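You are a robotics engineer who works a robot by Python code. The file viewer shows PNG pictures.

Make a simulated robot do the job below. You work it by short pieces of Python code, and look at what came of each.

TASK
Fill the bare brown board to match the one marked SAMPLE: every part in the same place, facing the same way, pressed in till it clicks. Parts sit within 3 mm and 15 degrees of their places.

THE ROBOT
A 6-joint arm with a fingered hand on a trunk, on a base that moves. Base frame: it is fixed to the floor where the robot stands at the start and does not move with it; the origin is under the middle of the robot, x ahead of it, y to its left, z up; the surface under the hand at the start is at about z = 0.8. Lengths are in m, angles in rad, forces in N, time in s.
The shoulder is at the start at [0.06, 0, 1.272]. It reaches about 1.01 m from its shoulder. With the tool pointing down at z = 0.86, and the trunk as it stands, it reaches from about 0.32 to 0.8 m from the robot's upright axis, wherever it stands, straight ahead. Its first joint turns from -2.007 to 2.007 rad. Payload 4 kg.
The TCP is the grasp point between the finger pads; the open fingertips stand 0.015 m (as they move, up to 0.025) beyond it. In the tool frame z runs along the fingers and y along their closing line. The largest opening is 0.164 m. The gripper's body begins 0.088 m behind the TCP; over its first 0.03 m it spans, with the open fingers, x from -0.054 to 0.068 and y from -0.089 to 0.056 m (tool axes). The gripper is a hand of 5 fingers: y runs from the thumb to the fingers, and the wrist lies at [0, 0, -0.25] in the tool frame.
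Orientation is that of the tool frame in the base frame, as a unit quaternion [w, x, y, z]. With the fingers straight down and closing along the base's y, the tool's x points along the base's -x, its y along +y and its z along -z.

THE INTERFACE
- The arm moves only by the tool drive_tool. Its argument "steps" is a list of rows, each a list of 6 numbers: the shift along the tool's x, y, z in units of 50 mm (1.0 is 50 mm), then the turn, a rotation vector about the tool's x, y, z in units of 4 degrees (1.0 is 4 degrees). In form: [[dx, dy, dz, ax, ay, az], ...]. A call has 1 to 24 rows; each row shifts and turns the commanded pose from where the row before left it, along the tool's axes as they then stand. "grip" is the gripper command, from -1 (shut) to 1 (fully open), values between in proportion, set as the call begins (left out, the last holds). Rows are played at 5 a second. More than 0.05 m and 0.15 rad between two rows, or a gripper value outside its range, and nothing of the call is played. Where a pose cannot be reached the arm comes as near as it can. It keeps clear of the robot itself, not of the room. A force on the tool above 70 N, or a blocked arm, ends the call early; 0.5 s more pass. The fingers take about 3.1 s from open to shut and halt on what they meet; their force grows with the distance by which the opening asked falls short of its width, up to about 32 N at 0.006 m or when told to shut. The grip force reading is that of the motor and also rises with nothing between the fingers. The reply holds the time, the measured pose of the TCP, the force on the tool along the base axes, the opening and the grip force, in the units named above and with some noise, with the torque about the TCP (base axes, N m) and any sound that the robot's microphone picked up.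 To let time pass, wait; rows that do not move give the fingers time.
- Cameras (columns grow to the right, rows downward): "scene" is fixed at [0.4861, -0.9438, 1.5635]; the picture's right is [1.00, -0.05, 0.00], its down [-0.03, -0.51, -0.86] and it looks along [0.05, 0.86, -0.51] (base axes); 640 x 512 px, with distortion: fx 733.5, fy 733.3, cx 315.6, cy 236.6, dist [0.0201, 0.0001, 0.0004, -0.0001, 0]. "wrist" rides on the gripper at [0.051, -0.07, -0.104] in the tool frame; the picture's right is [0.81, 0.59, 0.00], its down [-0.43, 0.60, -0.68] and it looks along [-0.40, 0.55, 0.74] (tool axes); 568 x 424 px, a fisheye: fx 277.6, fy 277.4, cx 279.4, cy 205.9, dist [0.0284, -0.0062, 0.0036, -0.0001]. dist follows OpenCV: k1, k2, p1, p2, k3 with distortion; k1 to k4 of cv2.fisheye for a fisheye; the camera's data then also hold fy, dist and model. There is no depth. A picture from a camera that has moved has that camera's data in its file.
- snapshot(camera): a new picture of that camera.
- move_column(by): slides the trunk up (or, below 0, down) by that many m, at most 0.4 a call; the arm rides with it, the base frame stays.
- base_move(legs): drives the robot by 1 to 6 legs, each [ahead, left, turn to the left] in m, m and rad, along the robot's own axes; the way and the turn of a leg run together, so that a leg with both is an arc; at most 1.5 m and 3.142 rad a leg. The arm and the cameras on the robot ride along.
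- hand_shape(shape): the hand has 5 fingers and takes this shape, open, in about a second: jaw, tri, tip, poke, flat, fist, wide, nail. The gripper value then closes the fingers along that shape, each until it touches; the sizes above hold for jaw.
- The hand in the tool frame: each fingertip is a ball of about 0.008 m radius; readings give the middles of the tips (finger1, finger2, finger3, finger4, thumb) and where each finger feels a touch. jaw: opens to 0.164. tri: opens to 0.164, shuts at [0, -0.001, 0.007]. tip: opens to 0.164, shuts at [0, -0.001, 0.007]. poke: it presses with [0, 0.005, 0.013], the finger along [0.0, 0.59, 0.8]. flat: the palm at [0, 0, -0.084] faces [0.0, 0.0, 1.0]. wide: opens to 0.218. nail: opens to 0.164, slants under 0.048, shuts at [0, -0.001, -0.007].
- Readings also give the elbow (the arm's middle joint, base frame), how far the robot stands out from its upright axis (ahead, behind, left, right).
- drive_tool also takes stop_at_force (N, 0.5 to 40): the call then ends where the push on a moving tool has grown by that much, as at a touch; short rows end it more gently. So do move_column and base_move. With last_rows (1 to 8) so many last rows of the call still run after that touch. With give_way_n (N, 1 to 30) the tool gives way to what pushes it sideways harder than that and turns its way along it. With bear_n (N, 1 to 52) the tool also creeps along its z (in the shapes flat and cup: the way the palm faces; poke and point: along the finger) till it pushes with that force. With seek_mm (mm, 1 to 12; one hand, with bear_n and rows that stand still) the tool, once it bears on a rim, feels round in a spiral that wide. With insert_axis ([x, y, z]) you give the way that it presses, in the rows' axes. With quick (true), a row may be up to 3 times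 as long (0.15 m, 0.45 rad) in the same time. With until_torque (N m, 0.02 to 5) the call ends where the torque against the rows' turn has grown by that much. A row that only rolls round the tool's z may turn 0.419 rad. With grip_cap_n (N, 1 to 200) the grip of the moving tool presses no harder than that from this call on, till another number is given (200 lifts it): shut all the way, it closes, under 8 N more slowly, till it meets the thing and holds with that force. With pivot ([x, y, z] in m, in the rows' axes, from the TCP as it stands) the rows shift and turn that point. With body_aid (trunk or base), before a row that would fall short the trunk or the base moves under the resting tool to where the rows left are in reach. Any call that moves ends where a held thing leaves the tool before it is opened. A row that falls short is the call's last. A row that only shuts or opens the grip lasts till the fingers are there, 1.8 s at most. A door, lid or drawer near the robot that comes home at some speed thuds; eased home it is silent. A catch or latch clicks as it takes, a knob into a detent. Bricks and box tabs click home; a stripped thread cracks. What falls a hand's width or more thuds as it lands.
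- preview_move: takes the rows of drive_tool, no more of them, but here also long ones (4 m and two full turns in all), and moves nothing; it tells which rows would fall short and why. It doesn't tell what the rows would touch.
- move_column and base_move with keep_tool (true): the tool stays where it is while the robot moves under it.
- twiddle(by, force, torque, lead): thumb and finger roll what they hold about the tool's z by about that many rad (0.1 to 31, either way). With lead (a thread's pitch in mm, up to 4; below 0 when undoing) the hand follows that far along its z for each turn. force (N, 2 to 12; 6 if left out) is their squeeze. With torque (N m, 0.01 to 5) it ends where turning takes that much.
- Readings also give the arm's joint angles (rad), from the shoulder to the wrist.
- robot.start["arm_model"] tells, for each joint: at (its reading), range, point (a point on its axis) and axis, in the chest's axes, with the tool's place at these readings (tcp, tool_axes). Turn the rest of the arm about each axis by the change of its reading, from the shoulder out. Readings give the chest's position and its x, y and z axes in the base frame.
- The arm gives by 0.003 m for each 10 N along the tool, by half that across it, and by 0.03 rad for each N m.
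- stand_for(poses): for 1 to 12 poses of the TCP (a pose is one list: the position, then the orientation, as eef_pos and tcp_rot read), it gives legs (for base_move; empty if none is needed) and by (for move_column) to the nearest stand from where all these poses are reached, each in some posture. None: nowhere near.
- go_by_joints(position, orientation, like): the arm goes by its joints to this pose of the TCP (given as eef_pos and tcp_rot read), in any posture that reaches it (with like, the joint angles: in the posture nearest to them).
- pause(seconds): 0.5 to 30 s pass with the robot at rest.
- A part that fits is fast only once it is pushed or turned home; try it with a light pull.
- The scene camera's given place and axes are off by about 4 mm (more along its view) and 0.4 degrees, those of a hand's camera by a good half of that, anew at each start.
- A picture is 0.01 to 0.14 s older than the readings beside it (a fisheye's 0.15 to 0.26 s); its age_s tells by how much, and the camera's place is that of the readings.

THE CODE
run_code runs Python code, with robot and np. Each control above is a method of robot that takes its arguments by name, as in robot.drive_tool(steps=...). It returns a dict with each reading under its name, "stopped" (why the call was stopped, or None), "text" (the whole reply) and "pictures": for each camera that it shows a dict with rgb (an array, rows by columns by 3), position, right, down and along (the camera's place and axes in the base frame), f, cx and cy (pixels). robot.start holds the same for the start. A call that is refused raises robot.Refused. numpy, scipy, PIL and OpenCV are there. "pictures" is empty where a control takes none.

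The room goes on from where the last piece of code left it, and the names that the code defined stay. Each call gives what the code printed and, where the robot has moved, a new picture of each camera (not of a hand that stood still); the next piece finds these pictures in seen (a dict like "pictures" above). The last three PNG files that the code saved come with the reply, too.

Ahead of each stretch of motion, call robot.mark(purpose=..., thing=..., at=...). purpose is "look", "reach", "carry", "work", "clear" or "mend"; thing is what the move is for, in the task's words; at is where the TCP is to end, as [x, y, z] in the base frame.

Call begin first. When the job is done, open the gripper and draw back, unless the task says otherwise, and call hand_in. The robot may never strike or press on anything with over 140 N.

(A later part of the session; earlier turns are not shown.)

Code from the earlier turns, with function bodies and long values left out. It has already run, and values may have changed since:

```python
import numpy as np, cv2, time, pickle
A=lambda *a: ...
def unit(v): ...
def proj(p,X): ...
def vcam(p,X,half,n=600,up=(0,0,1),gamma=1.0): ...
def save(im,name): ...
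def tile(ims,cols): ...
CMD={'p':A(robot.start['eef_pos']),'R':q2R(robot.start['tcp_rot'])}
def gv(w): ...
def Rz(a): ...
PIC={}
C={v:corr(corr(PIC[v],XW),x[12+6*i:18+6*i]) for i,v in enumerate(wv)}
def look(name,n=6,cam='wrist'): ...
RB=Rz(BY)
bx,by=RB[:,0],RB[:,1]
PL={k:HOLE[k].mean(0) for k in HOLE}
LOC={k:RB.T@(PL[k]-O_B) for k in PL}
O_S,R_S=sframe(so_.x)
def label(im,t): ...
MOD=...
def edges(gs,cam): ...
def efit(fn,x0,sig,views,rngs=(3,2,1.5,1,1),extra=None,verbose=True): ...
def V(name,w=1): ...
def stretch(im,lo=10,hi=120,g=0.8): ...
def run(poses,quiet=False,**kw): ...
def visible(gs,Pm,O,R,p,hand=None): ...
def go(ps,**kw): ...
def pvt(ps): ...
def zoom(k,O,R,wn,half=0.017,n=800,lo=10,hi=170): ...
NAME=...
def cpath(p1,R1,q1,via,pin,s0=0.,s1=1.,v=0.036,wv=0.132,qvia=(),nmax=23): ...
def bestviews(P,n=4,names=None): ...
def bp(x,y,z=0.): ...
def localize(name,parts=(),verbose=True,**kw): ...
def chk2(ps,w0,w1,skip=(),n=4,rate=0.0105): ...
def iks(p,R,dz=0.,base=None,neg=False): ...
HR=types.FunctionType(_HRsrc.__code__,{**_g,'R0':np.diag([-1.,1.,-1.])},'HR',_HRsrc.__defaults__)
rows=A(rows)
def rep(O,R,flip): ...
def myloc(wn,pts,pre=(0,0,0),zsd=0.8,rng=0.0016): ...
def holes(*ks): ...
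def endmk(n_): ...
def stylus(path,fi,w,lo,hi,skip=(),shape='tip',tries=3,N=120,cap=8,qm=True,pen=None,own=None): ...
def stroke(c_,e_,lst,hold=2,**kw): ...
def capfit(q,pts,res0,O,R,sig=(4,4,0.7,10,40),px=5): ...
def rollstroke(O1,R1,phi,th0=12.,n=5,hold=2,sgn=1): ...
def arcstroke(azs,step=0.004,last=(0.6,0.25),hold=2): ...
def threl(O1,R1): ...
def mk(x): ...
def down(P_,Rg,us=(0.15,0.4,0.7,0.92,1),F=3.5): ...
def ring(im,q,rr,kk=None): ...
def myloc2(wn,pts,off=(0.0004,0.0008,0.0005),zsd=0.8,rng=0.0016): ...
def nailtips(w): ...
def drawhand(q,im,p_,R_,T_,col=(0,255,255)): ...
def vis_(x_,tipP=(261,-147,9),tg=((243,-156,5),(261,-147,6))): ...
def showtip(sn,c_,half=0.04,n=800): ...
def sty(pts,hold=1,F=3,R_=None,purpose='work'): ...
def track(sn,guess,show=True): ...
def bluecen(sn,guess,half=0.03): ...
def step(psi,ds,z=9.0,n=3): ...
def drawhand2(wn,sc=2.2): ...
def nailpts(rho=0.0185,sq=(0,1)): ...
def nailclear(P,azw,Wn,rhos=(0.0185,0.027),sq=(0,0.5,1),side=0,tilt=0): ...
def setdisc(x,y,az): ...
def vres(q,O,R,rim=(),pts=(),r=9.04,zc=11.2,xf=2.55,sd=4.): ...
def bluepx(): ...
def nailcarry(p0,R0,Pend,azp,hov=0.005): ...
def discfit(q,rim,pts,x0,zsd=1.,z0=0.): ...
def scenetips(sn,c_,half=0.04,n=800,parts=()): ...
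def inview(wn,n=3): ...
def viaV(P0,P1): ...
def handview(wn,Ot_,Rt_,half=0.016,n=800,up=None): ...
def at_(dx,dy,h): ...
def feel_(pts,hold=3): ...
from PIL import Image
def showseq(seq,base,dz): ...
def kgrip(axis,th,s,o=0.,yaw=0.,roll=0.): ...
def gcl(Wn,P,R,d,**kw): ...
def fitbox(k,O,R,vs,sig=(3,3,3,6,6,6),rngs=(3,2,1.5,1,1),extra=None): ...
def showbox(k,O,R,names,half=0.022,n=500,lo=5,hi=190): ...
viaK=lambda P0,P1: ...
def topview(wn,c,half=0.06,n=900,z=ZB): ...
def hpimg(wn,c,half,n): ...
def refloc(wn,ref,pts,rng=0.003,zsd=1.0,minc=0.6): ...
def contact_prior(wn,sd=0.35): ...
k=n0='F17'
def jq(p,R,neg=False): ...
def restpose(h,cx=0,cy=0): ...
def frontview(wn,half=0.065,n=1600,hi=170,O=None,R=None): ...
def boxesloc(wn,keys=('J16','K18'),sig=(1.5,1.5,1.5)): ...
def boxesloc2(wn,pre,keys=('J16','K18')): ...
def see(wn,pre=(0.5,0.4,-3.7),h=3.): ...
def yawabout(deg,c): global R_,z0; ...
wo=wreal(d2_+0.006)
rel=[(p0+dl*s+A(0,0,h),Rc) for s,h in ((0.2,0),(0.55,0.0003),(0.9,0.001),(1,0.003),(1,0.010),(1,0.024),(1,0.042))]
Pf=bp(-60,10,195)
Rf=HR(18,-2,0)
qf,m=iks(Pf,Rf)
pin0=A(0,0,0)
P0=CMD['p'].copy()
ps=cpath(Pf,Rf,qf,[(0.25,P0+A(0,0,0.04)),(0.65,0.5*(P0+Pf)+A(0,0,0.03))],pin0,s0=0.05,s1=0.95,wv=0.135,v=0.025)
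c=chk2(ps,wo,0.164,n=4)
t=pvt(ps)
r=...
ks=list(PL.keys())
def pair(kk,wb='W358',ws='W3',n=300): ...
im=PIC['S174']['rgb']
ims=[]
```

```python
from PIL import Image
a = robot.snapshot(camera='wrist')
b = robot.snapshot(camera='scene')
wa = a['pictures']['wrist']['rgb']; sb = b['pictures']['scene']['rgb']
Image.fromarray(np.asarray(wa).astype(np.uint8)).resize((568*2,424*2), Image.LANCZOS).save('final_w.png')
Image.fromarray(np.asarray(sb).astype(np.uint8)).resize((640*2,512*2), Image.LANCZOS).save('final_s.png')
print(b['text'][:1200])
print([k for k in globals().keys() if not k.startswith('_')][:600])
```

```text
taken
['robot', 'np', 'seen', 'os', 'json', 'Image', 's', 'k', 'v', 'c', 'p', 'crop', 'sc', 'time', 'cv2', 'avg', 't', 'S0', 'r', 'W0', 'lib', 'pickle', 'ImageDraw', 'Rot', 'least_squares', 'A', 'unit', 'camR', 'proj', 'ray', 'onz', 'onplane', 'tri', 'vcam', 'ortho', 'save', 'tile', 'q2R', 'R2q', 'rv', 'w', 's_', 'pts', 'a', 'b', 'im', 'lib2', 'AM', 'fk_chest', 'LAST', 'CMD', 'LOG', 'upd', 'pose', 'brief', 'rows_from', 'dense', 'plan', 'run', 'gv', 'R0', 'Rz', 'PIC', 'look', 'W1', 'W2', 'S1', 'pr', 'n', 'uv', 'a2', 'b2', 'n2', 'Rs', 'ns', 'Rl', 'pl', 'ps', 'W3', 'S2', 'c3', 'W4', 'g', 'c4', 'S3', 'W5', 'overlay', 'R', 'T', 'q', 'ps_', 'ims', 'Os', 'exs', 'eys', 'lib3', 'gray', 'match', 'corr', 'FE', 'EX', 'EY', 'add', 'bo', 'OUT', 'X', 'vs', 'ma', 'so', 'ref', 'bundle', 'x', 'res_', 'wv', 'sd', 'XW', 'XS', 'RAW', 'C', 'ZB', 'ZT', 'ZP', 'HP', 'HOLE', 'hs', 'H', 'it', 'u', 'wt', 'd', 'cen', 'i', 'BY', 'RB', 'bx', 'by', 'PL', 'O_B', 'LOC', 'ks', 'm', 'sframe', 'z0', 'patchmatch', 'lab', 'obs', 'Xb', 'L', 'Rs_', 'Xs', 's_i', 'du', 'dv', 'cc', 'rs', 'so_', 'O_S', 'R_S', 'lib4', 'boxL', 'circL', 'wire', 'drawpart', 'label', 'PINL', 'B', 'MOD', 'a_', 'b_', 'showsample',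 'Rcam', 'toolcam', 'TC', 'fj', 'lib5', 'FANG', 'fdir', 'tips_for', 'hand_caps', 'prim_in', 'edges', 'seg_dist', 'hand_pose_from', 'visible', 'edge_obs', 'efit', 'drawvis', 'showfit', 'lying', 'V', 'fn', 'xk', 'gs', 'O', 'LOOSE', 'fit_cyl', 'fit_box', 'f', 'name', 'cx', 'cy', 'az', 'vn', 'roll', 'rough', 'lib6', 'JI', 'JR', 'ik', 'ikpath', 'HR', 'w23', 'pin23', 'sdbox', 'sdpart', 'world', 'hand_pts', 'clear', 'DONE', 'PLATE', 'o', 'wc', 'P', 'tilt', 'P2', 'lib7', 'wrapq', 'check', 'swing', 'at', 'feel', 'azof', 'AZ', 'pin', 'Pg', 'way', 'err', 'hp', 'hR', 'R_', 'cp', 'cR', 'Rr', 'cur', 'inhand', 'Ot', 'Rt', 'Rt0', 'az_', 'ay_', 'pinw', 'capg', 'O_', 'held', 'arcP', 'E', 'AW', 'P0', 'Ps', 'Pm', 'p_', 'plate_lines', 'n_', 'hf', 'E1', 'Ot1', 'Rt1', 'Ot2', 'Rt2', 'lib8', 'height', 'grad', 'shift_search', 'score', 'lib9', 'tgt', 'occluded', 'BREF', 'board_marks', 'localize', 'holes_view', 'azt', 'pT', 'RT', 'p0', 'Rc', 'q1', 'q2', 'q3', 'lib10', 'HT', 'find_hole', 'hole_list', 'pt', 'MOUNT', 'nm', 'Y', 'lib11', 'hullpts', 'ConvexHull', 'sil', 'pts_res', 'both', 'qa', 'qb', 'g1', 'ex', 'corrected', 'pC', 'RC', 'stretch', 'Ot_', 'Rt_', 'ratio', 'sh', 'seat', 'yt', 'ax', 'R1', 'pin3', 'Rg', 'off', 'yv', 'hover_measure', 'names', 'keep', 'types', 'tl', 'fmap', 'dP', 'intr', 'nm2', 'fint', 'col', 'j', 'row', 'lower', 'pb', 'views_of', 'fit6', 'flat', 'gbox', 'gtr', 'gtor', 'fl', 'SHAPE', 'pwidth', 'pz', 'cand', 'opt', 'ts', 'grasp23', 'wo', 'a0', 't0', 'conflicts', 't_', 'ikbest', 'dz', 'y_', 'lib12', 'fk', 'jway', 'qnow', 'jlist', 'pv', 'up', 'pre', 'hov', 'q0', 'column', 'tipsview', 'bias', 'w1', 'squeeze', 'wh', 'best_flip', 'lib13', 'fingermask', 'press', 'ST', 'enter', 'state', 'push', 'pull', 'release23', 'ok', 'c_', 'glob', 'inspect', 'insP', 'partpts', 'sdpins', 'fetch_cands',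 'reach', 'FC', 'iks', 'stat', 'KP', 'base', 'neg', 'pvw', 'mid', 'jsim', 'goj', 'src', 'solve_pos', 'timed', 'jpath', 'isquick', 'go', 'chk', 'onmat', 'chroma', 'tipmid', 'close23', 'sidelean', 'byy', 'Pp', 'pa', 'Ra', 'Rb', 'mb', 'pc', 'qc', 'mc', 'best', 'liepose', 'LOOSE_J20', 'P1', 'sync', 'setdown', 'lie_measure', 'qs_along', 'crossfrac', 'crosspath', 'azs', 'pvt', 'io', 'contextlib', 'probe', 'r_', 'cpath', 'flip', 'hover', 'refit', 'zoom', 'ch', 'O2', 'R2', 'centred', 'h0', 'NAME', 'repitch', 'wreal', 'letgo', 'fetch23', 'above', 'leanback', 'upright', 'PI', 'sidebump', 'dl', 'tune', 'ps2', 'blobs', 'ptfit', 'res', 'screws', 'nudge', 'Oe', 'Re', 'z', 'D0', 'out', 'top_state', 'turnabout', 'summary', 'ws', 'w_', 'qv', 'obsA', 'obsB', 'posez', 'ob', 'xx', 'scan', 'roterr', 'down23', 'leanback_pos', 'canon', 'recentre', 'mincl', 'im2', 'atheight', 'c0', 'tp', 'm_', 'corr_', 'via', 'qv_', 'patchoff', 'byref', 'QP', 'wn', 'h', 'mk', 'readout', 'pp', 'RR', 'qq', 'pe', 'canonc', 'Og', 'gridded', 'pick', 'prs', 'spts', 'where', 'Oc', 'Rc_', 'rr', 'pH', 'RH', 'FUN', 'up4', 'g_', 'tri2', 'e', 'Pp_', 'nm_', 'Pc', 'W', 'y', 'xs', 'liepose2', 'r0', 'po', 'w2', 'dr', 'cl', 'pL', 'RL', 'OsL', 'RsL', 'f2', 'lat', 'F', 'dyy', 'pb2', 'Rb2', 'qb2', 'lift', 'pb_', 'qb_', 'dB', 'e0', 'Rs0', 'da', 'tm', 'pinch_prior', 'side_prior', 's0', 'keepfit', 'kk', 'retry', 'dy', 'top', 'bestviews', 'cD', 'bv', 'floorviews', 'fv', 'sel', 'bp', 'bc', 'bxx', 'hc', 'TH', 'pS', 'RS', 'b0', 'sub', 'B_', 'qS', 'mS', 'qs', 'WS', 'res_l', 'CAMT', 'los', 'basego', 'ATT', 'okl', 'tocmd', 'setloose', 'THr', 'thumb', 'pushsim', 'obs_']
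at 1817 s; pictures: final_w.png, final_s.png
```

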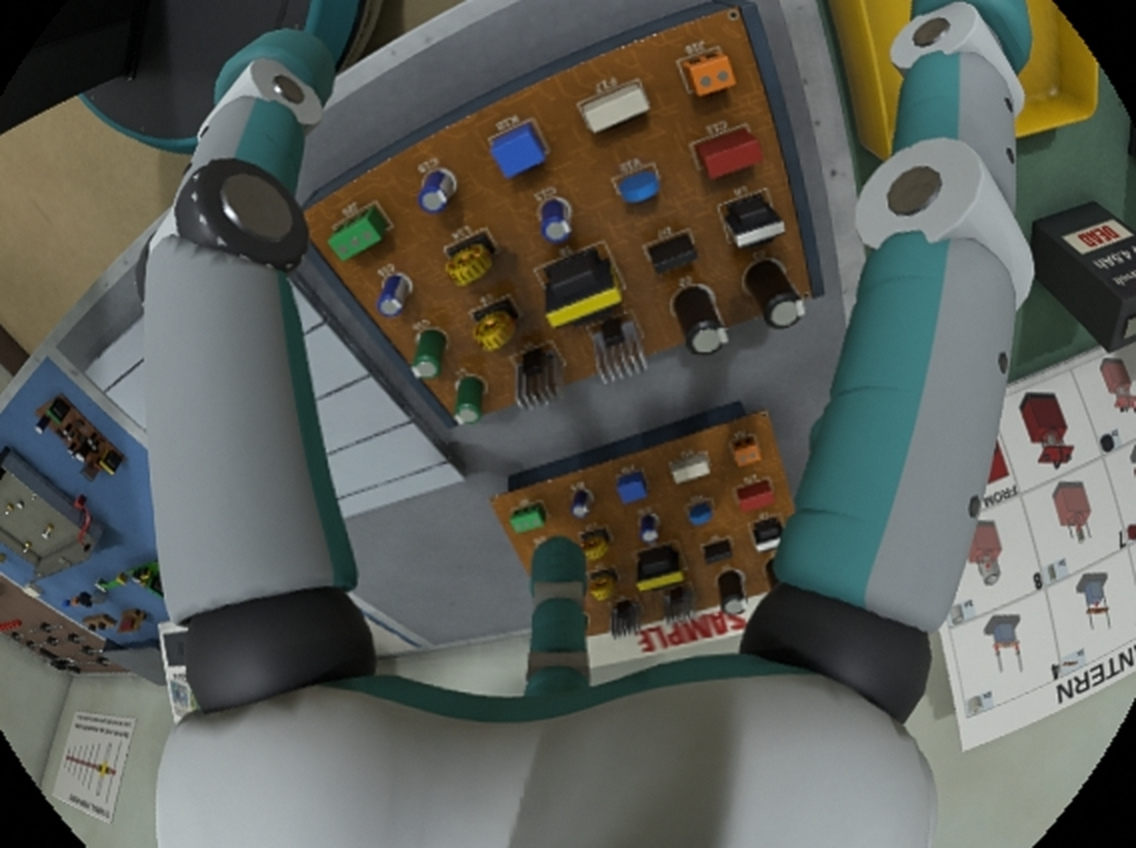

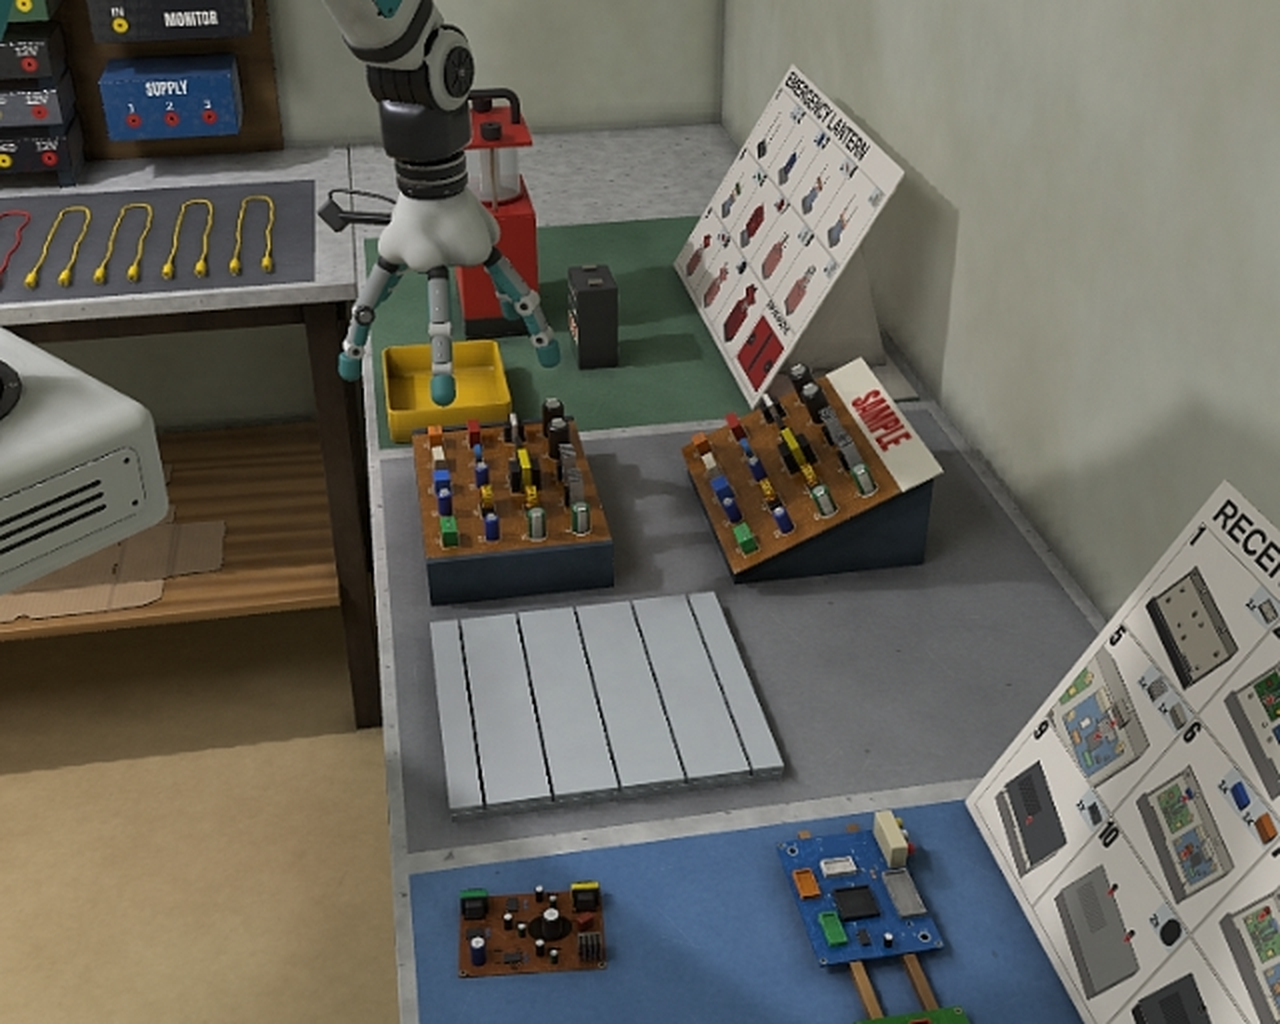

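```python
late=[k for k in C if k.startswith('W') and k[1:].isdigit() and int(k[1:])>=150]
for k in ['C1','C2','C13','Q3','J20','C15','C19','C5','L6','D7']:
    print(k, bestviews(PL[k]+A(0,0,0.012),8,late))
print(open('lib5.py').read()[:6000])
for k in ['C1','C13','Q3','J20']: print(k, MOD[k])
```

```text
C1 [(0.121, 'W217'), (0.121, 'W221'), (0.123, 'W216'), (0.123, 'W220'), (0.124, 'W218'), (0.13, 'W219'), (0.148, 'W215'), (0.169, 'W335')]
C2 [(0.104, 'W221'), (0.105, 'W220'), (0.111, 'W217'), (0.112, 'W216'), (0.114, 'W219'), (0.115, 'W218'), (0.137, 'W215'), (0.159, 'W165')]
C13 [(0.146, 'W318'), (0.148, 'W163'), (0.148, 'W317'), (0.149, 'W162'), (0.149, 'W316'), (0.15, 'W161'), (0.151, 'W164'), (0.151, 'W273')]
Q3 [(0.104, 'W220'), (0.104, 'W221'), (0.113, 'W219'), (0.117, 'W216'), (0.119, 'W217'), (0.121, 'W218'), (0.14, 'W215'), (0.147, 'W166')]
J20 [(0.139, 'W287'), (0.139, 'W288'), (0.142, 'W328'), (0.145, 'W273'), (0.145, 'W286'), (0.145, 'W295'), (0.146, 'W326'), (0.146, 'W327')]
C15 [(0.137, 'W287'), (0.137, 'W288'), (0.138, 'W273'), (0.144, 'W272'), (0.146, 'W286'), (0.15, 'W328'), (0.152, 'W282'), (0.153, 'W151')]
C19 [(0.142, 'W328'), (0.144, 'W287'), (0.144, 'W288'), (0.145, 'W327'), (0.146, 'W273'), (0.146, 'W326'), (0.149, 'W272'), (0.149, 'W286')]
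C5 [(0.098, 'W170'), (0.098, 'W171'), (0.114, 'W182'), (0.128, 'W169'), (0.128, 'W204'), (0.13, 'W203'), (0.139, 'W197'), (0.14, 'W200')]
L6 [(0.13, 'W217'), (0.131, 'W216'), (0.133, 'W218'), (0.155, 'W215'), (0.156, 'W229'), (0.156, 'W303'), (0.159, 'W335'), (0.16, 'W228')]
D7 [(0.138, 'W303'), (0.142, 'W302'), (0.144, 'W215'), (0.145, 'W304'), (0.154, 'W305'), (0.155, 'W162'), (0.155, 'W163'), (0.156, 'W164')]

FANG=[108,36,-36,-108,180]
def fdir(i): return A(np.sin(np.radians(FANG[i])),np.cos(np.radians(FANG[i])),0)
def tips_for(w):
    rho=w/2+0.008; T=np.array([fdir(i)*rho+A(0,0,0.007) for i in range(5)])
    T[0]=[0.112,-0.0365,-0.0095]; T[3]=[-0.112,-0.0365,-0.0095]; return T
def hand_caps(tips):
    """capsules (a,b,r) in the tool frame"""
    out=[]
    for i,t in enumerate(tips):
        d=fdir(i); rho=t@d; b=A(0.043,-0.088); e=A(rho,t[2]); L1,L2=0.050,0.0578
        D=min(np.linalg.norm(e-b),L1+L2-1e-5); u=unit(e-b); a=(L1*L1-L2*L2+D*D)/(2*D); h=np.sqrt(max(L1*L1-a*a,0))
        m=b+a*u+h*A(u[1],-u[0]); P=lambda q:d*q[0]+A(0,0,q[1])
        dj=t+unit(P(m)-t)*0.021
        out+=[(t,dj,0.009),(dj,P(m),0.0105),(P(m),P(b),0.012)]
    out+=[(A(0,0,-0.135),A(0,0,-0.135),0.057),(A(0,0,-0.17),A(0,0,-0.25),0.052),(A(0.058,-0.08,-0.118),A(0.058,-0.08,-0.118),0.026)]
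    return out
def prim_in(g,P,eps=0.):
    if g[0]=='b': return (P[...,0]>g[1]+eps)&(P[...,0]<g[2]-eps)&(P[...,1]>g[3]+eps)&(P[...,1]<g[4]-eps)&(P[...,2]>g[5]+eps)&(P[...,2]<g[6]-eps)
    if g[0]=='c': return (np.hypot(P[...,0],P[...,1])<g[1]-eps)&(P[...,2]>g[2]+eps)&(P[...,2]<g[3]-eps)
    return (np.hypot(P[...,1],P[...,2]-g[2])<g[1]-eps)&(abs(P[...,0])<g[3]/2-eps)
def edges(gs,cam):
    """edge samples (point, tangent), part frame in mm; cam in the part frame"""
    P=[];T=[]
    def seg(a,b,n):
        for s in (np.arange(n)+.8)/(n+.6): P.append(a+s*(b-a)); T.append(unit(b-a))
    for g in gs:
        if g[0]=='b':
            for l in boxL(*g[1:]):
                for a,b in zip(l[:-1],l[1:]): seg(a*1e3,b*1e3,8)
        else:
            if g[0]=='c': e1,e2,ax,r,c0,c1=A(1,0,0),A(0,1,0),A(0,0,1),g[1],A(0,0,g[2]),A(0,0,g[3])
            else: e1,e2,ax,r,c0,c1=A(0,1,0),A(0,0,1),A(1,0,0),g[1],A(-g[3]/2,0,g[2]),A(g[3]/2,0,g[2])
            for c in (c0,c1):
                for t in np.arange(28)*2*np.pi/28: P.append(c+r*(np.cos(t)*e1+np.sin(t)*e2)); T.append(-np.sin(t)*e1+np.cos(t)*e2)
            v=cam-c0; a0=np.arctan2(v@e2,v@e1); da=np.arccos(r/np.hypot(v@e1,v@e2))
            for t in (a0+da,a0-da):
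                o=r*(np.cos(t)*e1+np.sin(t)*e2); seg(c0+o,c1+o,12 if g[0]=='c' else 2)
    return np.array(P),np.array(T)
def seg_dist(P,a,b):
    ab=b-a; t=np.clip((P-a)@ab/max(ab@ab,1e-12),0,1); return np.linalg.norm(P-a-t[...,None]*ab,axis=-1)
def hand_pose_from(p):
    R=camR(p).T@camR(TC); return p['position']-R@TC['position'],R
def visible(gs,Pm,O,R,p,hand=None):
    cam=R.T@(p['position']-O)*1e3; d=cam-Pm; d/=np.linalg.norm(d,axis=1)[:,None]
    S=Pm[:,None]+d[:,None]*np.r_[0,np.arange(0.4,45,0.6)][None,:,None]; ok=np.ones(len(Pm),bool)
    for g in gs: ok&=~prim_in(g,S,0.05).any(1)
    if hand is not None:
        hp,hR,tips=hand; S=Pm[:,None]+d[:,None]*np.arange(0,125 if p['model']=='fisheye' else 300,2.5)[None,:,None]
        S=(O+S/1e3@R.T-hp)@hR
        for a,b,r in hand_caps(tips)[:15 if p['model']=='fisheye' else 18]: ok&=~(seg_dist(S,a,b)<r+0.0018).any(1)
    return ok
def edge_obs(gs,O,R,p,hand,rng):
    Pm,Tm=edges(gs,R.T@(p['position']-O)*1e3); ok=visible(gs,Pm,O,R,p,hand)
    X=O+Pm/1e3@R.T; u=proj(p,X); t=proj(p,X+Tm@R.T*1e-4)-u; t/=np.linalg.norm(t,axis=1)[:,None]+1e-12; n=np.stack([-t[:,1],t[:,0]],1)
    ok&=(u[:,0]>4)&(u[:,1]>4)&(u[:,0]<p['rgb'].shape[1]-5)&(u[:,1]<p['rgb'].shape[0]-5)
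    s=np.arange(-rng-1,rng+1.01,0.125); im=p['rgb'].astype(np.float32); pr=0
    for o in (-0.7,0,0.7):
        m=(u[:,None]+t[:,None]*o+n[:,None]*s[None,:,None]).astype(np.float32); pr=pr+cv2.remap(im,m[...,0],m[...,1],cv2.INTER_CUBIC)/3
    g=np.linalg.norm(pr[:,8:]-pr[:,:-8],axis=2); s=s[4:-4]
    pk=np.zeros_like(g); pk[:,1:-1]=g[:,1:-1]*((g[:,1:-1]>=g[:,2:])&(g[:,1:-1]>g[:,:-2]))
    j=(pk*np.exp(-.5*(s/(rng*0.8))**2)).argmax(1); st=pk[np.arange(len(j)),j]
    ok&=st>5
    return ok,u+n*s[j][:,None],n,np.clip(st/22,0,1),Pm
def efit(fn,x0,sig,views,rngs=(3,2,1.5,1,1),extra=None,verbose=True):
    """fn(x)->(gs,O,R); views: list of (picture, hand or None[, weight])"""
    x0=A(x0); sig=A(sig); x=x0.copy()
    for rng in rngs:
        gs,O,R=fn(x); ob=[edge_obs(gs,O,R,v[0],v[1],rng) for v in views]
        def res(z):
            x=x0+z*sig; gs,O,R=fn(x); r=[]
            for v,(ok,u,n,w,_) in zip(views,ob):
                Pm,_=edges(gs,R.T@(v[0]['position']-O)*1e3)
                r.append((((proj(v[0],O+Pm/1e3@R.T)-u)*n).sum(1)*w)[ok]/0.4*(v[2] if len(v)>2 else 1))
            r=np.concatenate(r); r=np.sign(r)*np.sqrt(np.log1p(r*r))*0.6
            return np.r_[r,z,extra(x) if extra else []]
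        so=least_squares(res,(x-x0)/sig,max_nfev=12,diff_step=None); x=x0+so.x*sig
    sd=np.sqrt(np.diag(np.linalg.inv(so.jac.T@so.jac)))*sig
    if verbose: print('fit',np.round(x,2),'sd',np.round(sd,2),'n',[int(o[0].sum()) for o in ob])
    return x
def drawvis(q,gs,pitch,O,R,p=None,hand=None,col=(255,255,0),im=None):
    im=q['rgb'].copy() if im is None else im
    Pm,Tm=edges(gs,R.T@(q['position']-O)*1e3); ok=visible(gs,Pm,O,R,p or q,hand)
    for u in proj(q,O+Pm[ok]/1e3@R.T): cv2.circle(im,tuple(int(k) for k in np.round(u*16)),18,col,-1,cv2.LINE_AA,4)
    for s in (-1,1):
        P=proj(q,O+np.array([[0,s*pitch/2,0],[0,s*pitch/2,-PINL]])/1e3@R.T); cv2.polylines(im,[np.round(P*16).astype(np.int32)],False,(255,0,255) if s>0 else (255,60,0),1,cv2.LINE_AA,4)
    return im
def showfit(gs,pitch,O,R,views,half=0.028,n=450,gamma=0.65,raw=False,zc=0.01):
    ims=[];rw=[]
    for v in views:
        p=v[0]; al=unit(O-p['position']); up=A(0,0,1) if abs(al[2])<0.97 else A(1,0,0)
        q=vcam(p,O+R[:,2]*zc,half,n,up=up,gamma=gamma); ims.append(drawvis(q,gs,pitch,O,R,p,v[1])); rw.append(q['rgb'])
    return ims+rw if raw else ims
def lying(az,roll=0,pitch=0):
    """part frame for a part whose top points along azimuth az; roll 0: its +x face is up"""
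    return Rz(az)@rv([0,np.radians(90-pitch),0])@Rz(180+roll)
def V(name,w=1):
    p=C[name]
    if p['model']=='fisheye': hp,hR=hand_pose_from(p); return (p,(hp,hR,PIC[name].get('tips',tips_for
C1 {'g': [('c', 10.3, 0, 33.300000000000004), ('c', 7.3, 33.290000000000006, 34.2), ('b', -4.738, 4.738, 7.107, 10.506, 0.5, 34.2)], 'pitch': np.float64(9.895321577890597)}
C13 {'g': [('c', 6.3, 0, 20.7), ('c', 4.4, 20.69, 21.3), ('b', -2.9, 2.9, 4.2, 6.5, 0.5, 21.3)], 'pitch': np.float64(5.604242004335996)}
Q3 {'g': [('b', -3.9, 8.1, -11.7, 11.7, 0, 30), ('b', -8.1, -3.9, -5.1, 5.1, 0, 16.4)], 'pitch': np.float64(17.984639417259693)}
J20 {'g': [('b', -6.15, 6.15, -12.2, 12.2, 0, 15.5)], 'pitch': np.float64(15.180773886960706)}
at 1817 s; pictures: none, as the robot has not moved
```

```python
def unocc(k,nm):
    v=V(nm); g=MOD[k]['g']
    Pm,_=edges(g,RB.T@(v[0]['position']-PL[k])*1e3)
    a=visible(g,Pm,PL[k],RB,v[0],v[1]).sum(); b=visible(g,Pm,PL[k],RB,v[0],None).sum()
    return a/max(b,1)
late=[k for k in C if k.startswith('W') and k[1:].isdigit() and int(k[1:])>=215]
SEL={}
for k in ['C1','C2','C13','Q3','Q4','C5','J20','C15','C19']:
    bv=bestviews(PL[k]+A(0,0,0.012),200,late)
    good=[(d,n) for d,n in bv if unocc(k,n)>0.9]
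    # spread by camera position
    sel=[]
    for d,n in good:
        if all(np.linalg.norm(C[n]['position']-C[m]['position'])>0.03 for m in sel): sel.append(n)
    SEL[k]=sel[:9]
    print(k,[(n,round(float(np.linalg.norm(C[n]['position']-PL[k])),3),round(float(np.degrees(np.arcsin(unit(C[n]['position']-PL[k])[2]))))) for n in SEL[k]])
ims=[]
for k in ['C1','C2','C13']:
    for n in SEL[k][:4]:
        q,im=zoom(k,PL[k],RB,n,half=0.026 if k!='C13' else 0.018,n=380,lo=3,hi=170)
        ims.append(label(im,k+' '+n))
rows=[np.hstack(ims[i:i+4]) for i in range(0,len(ims)-len(ims)%4,4)]
Image.fromarray(np.vstack(rows).astype(np.uint8)).save('a.png')
```

```text
C1 [('W303', 0.186, 42), ('W225', 0.217, 49), ('W273', 0.225, 41), ('W251', 0.238, 39), ('W286', 0.248, 39), ('W336', 0.25, 51), ('W325', 0.262, 40), ('W354', 0.261, 9), ('W282', 0.288, 33)]
<string>:36: RuntimeWarning: invalid value encountered in arccos
C2 [('W217', 0.123, 85), ('W303', 0.17, 46), ('W318', 0.182, 60), ('W258', 0.186, 61), ('W273', 0.198, 48), ('W286', 0.222, 45), ('W337', 0.227, 49), ('W251', 0.233, 40), ('W325', 0.24, 45)]
C13 [('W318', 0.158, 89), ('W247', 0.17, 70), ('W325', 0.187, 64), ('W338', 0.188, 62), ('W223', 0.199, 50), ('W319', 0.204, 88), ('W291', 0.199, 1), ('W309', 0.228, 4), ('W241', 0.24, 54)]
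Q3 [('W220', 0.115, 79), ('W215', 0.152, 78), ('W318', 0.175, 64), ('W273', 0.176, 57), ('W305', 0.183, 46), ('W286', 0.2, 51), ('W334', 0.201, 58), ('W319', 0.216, 70), ('W306', 0.218, 50)]
Q4 [('W220', 0.132, 59), ('W258', 0.162, 89), ('W215', 0.168, 62), ('W282', 0.196, 52), ('W295', 0.212, 47), ('W319', 0.221, 67), ('W329', 0.222, 58), ('W235', 0.248, 42), ('W330', 0.249, 48)]
C5 [('W220', 0.16, 45), ('W282', 0.179, 60), ('W215', 0.193, 50), ('W295', 0.208, 48), ('W330', 0.234, 52), ('W247', 0.241, 42), ('W333', 0.254, 24), ('W224', 0.266, 39), ('W252', 0.268, 32)]
J20 [('W287', 0.151, 79), ('W295', 0.157, 83), ('W282', 0.171, 65), ('W252', 0.202, 45), ('W258', 0.204, 53), ('W277', 0.195, 0), ('W338', 0.215, 50), ('W331', 0.215, 38), ('W319', 0.226, 64)]
C15 [('W287', 0.149, 84), ('W282', 0.164, 72), ('W295', 0.167, 70), ('W258', 0.186, 61), ('W329', 0.193, 76), ('W330', 0.201, 67), ('W225', 0.227, 46), ('W223', 0.233, 41), ('W277', 0.229, 0)]
C19 [('W328', 0.153, 82), ('W287', 0.155, 72), ('W329', 0.189, 83), ('W225', 0.19, 59), ('W223', 0.191, 53), ('W282', 0.191, 55), ('W340', 0.204, 12), ('W330', 0.216, 59), ('W238', 0.222, 45)]
Traceback (most recent call last):
  File "code805", line 21, in <module>
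    q,im=zoom(k,PL[k],RB,n,half=0.026 if k!='C13' else 0.018,n=380,lo=3,hi=170)
         ~~~~^^^^^^^^^^^^^^^^^^^^^^^^^^^^^^^^^^^^^^^^^^^^^^^^^^^^^^^^^^^^^^^^^^
  File "code124", line 3, in zoom
    im=drawvis(q,MOD[k]['g'],MOD[k]['pitch'],O,R,C[wn],V(wn)[1]); return q,im
ValueError: cannot convert float NaN to integer
at 1817 s; pictures: none, as the robot has not moved
```

```python
import warnings
warnings.filterwarnings('ignore')
SEL2={'C1':['W303','W225','W273','W336'],'C2':['W303','W318','W258','W337'],'C13':['W325','W338','W223','W247']}
for n in sorted(set(sum(SEL2.values(),[]))):
    try:
        print(n,end=' '); localize(n,[],verbose=True)
    except Exception as e: print('ERR',e)
ims=[]
for k in SEL2:
    for n in SEL2[k]:
        try:
            q,im=zoom(k,PL[k],RB,n,half=0.028 if k!='C13' else 0.018,n=380,lo=3,hi=170)
        except Exception as e:
            im=np.zeros((380,380,3),np.uint8)
        ims.append(label(im,k+' '+n))
rows=[np.hstack(ims[i:i+4]) for i in range(0,len(ims),4)]
Image.fromarray(np.vstack(rows).astype(np.uint8)).save('a.png')
```

```text
W223 localize: too few
W225 localize: too few
W247 localize: too few
W258 localize: too few
W273 localize: too few
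W303 localize: too few
W318 localize: too few
W325 localize: too few
W336 localize: too few
W337 localize: too few
W338 localize: too few
at 1817 s; pictures: a.png
```

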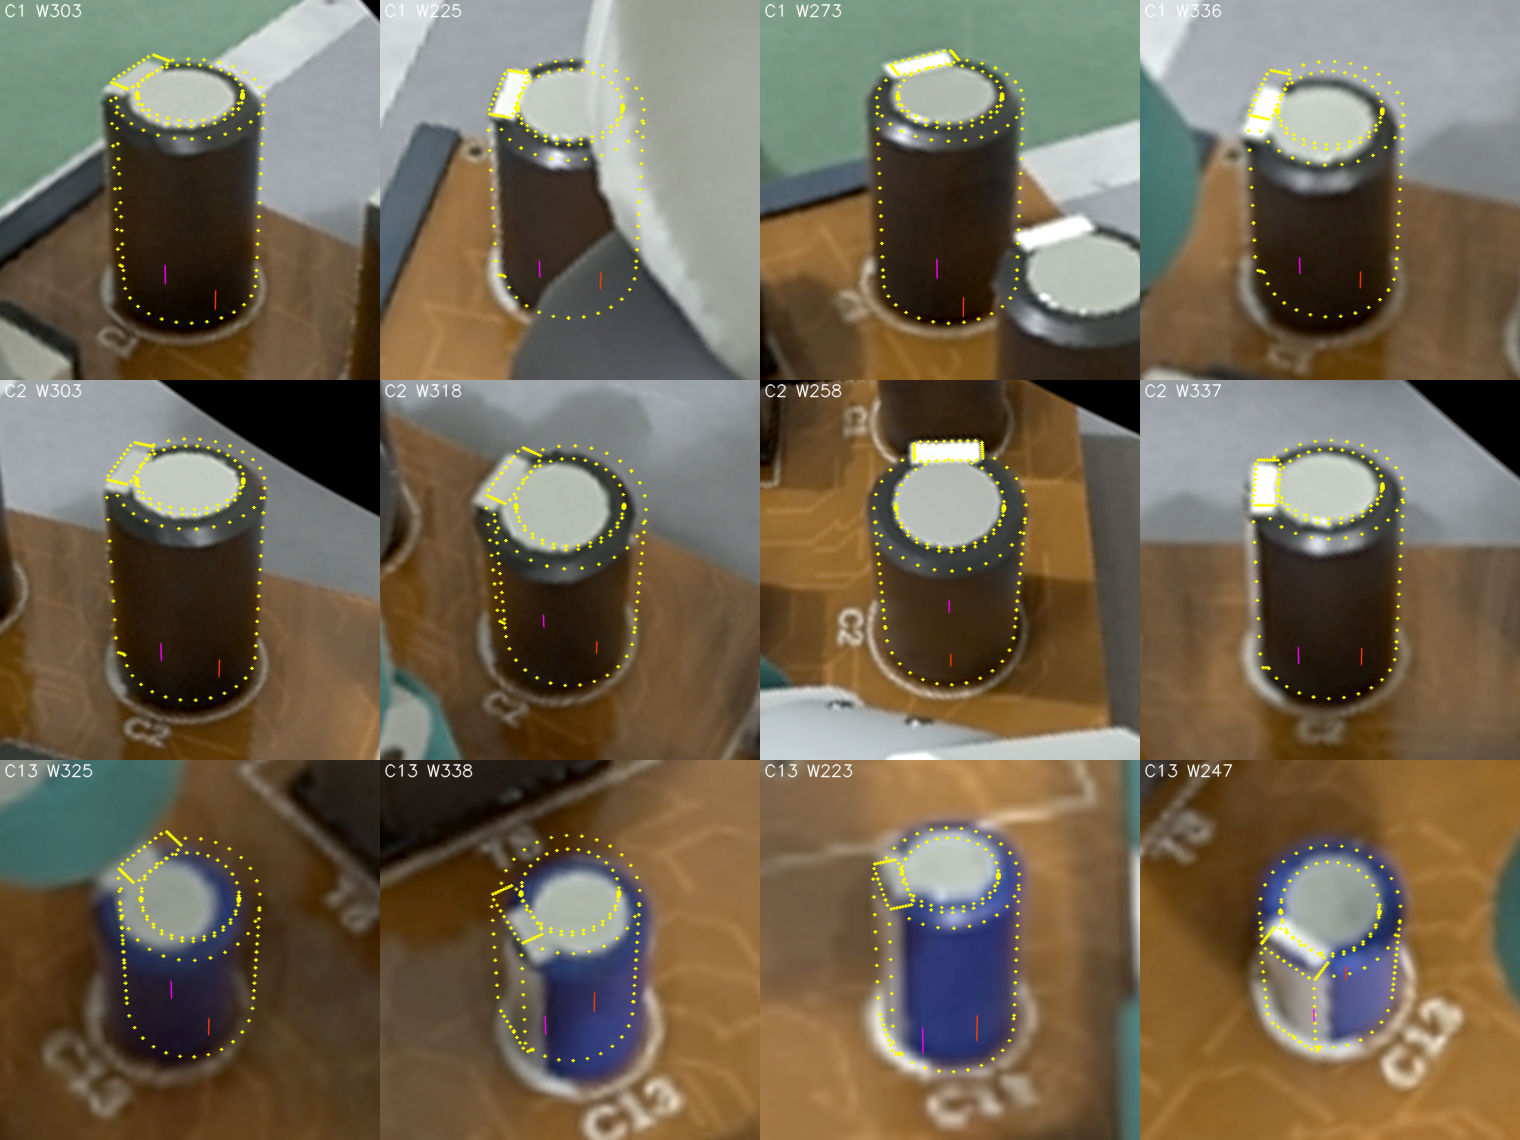

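```python
def ringtop(k,n,O,R):
    c=C[n]; g=MOD[k]['g']; r=g[0][1]; rt=g[1][1]; H=g[1][3]
    im=c['rgb'].astype(np.float32); gr=im.mean(2); bl=im[...,2]
    def samp(I,X):
        u=proj(c,X).astype(np.float32); return cv2.remap(I,u[:,0][None],u[:,1][None],cv2.INTER_CUBIC)[0]
    cam=R.T@(c['position']-O); a0=np.arctan2(cam[1],cam[0])
    t=a0+np.radians(np.arange(-95,96,5)); circ=np.stack([np.cos(t),np.sin(t),0*t],1)
    best=None
    for rr in np.arange(r+0.9,r+2.01,0.1):
        for dx in np.arange(-3,3.01,0.2):
            for dy in np.arange(-3,3.01,0.2):
                cc=A(dx,dy,0)
                P=np.vstack([cc+circ*rr,cc+circ*(rr+1.0),cc+circ*(rr-0.9)])
                s=samp(gr,O+P/1e3@R.T).reshape(3,-1); sc_=np.sum(np.clip(s[0]-0.5*(s[1]+s[2]),-15,25))
                if best is None or sc_>best[0]: best=(sc_,dx,dy,rr)
    _,dx,dy,rr=best
    t=np.radians(np.arange(0,360,7.5)); circ=np.stack([np.cos(t),np.sin(t),0*t],1)
    circ=circ[circ[:,1]<0.6]
    side=A(-np.sin(a0),np.cos(a0),0); b2=None
    for dz in np.arange(-4,4.01,0.1):
        for ds in np.arange(-1.5,1.51,0.25):
            cc=A(dx,dy,H+dz)+side*ds
            P=np.vstack([cc+circ*(rt-0.5),cc+circ*(rt+0.5)])
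            s=samp(im[...,0].copy(),O+P/1e3@R.T).reshape(2,-1); sc_=np.sum(s[0]-s[1])
            if b2 is None or sc_>b2[0]: b2=(sc_,dz,ds)
    el=np.degrees(np.arcsin(unit(cam)[2]))
    return dict(el=round(el),ring=(round(dx,1),round(dy,1),round(rr,1)),dz=round(b2[1],1),ds=round(b2[2],2))
for k,ns in {'C1':['W303','W273','W336','W337','W286','W325'],'C2':['W303','W318','W258','W337','W273','W336'],'C13':['W325','W338','W223','W225','W336'],'C15':['W258','W225','W223'],'C19':['W225','W223','W282']}.items():
    for n in ns:
        try: print(k,n,ringtop(k,n,PL[k],RB))
        except Exception as e: print(k,n,'ERR',e)
```

```text
C1 W303 {'el': 41, 'ring': (np.float64(-2.2), np.float64(-0.4), np.float64(12.1)), 'dz': np.float64(0.2), 'ds': np.float64(0.0)}
C1 W273 {'el': 41, 'ring': (np.float64(-1.6), np.float64(-0.4), np.float64(11.6)), 'dz': np.float64(0.5), 'ds': np.float64(0.25)}
C1 W336 {'el': 50, 'ring': (np.float64(-3.0), np.float64(0.2), np.float64(12.1)), 'dz': np.float64(-0.6), 'ds': np.float64(-0.25)}
C1 W337 {'el': 47, 'ring': (np.float64(-1.0), np.float64(0.6), np.float64(12.1)), 'dz': np.float64(-0.4), 'ds': np.float64(0.0)}
C1 W286 {'el': 39, 'ring': (np.float64(0.0), np.float64(0.4), np.float64(12.2)), 'dz': np.float64(-0.1), 'ds': np.float64(0.0)}
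C1 W325 {'el': 40, 'ring': (np.float64(-2.0), np.float64(0.6), np.float64(12.0)), 'dz': np.float64(0.0), 'ds': np.float64(-0.25)}
C2 W303 {'el': 46, 'ring': (np.float64(-2.4), np.float64(-0.6), np.float64(12.0)), 'dz': np.float64(0.5), 'ds': np.float64(-0.25)}
C2 W318 {'el': 60, 'ring': (np.float64(-2.0), np.float64(1.0), np.float64(11.9)), 'dz': np.float64(0.5), 'ds': np.float64(-0.25)}
C2 W258 {'el': 61, 'ring': (np.float64(-0.4), np.float64(0.2), np.float64(12.3)), 'dz': np.float64(-0.2), 'ds': np.float64(0.0)}
C2 W337 {'el': 48, 'ring': (np.float64(-1.0), np.float64(0.6), np.float64(12.1)), 'dz': np.float64(-0.3), 'ds': np.float64(-0.25)}
C2 W273 {'el': 48, 'ring': (np.float64(-0.8), np.float64(0.2), np.float64(12.3)), 'dz': np.float64(0.0), 'ds': np.float64(-0.25)}
C2 W336 {'el': 51, 'ring': (np.float64(-3.0), np.float64(0.4), np.float64(12.2)), 'dz': np.float64(-0.7), 'ds': np.float64(-0.25)}
C13 W325 {'el': 64, 'ring': (np.float64(-2.2), np.float64(0.8), np.float64(7.6)), 'dz': np.float64(-0.1), 'ds': np.float64(0.0)}
C13 W338 {'el': 61, 'ring': (np.float64(-2.6), np.float64(0.2), np.float64(7.5)), 'dz': np.float64(-0.2), 'ds': np.float64(-0.25)}
C13 W223 {'el': 51, 'ring': (np.float64(0.8), np.float64(-0.8), np.float64(7.5)), 'dz': np.float64(-0.2), 'ds': np.float64(-0.5)}
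C13 W225 {'el': 64, 'ring': (np.float64(-0.8), np.float64(-0.4), np.float64(7.5)), 'dz': np.float64(0.0), 'ds': np.float64(-0.25)}
C13 W336 {'el': 66, 'ring': (np.float64(-3.0), np.float64(0.2), np.float64(7.5)), 'dz': np.float64(-0.7), 'ds': np.float64(-0.5)}
C15 W258 {'el': 61, 'ring': (np.float64(-0.4), np.float64(0.0), np.float64(7.4)), 'dz': np.float64(4.0), 'ds': np.float64(1.5)}
C15 W225 {'el': 46, 'ring': (np.float64(-0.6), np.float64(-1.2), np.float64(7.8)), 'dz': np.float64(-4.0), 'ds': np.float64(-0.75)}
C15 W223 {'el': 41, 'ring': (np.float64(0.6), np.float64(-2.0), np.float64(7.7)), 'dz': np.float64(0.3), 'ds': np.float64(-1.5)}
C19 W225 {'el': 59, 'ring': (np.float64(-0.8), np.float64(-1.0), np.float64(7.8)), 'dz': np.float64(-2.5), 'ds': np.float64(1.25)}
C19 W223 {'el': 54, 'ring': (np.float64(0.2), np.float64(-1.2), np.float64(7.8)), 'dz': np.float64(2.4), 'ds': np.float64(-1.25)}
C19 W282 {'el': 55, 'ring': (np.float64(0.6), np.float64(0.8), np.float64(7.2)), 'dz': np.float64(-3.6), 'ds': np.float64(0.0)}
at 1817 s; pictures: none, as the robot has not moved
```

```python
ims=[]
for k,ns in {'C15':['W225','W258','W330','W338','W358'],'C19':['W225','W282','W330','W338','W358']}.items():
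    for n in ns:
        try:
            q,im=zoom(k,PL[k],RB,n,half=0.02,n=300,lo=3,hi=170)
        except Exception as e: im=np.zeros((300,300,3),np.uint8)
        ims.append(label(im,k+' '+n))
Image.fromarray(np.vstack([np.hstack(ims[:5]),np.hstack(ims[5:])]).astype(np.uint8)).save('a.png')
for k in ['C15','C19']:
    for n in ['W319','W330','W336','W337','W338','W358']:
        try:
            if unocc(k,n)>0.8:
                r_=ringtop(k,n,PL[k],RB); print(k,n,r_['el'],[float(x) for x in r_['ring']],float(r_['dz']),float(r_['ds']))
        except Exception as e: print(k,n,'ERR',e)
```

```text
C15 W330 67 [-1.2, 1.6, 7.7] 0.1 -0.25
C15 W338 46 [-2.4, 0.0, 7.7] -4.0 -1.5
C15 W358 56 [0.8, -2.0, 7.9] -1.5 0.0
C19 W330 59 [-0.6, 1.0, 7.2] 0.4 -0.5
C19 W358 67 [0.2, -1.0, 7.9] -0.9 0.0
at 1817 s; pictures: a.png
```

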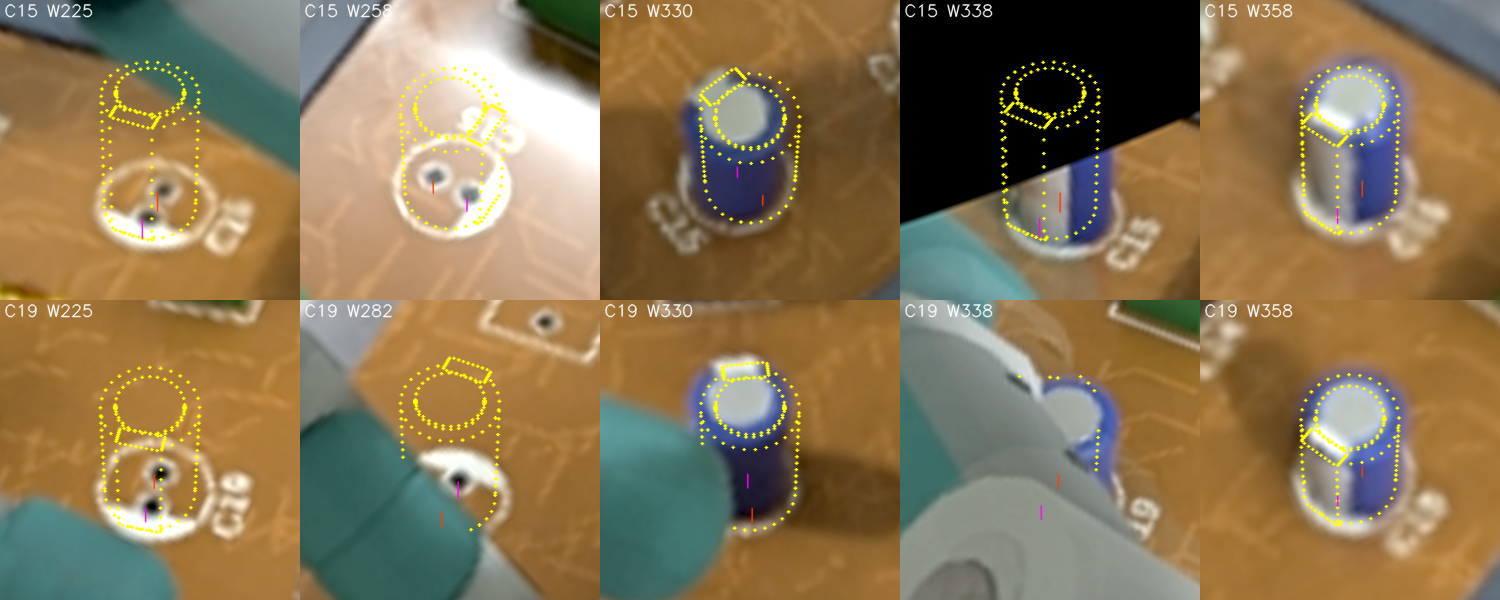

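Request:
hand_in()

```text
Handed in.
```

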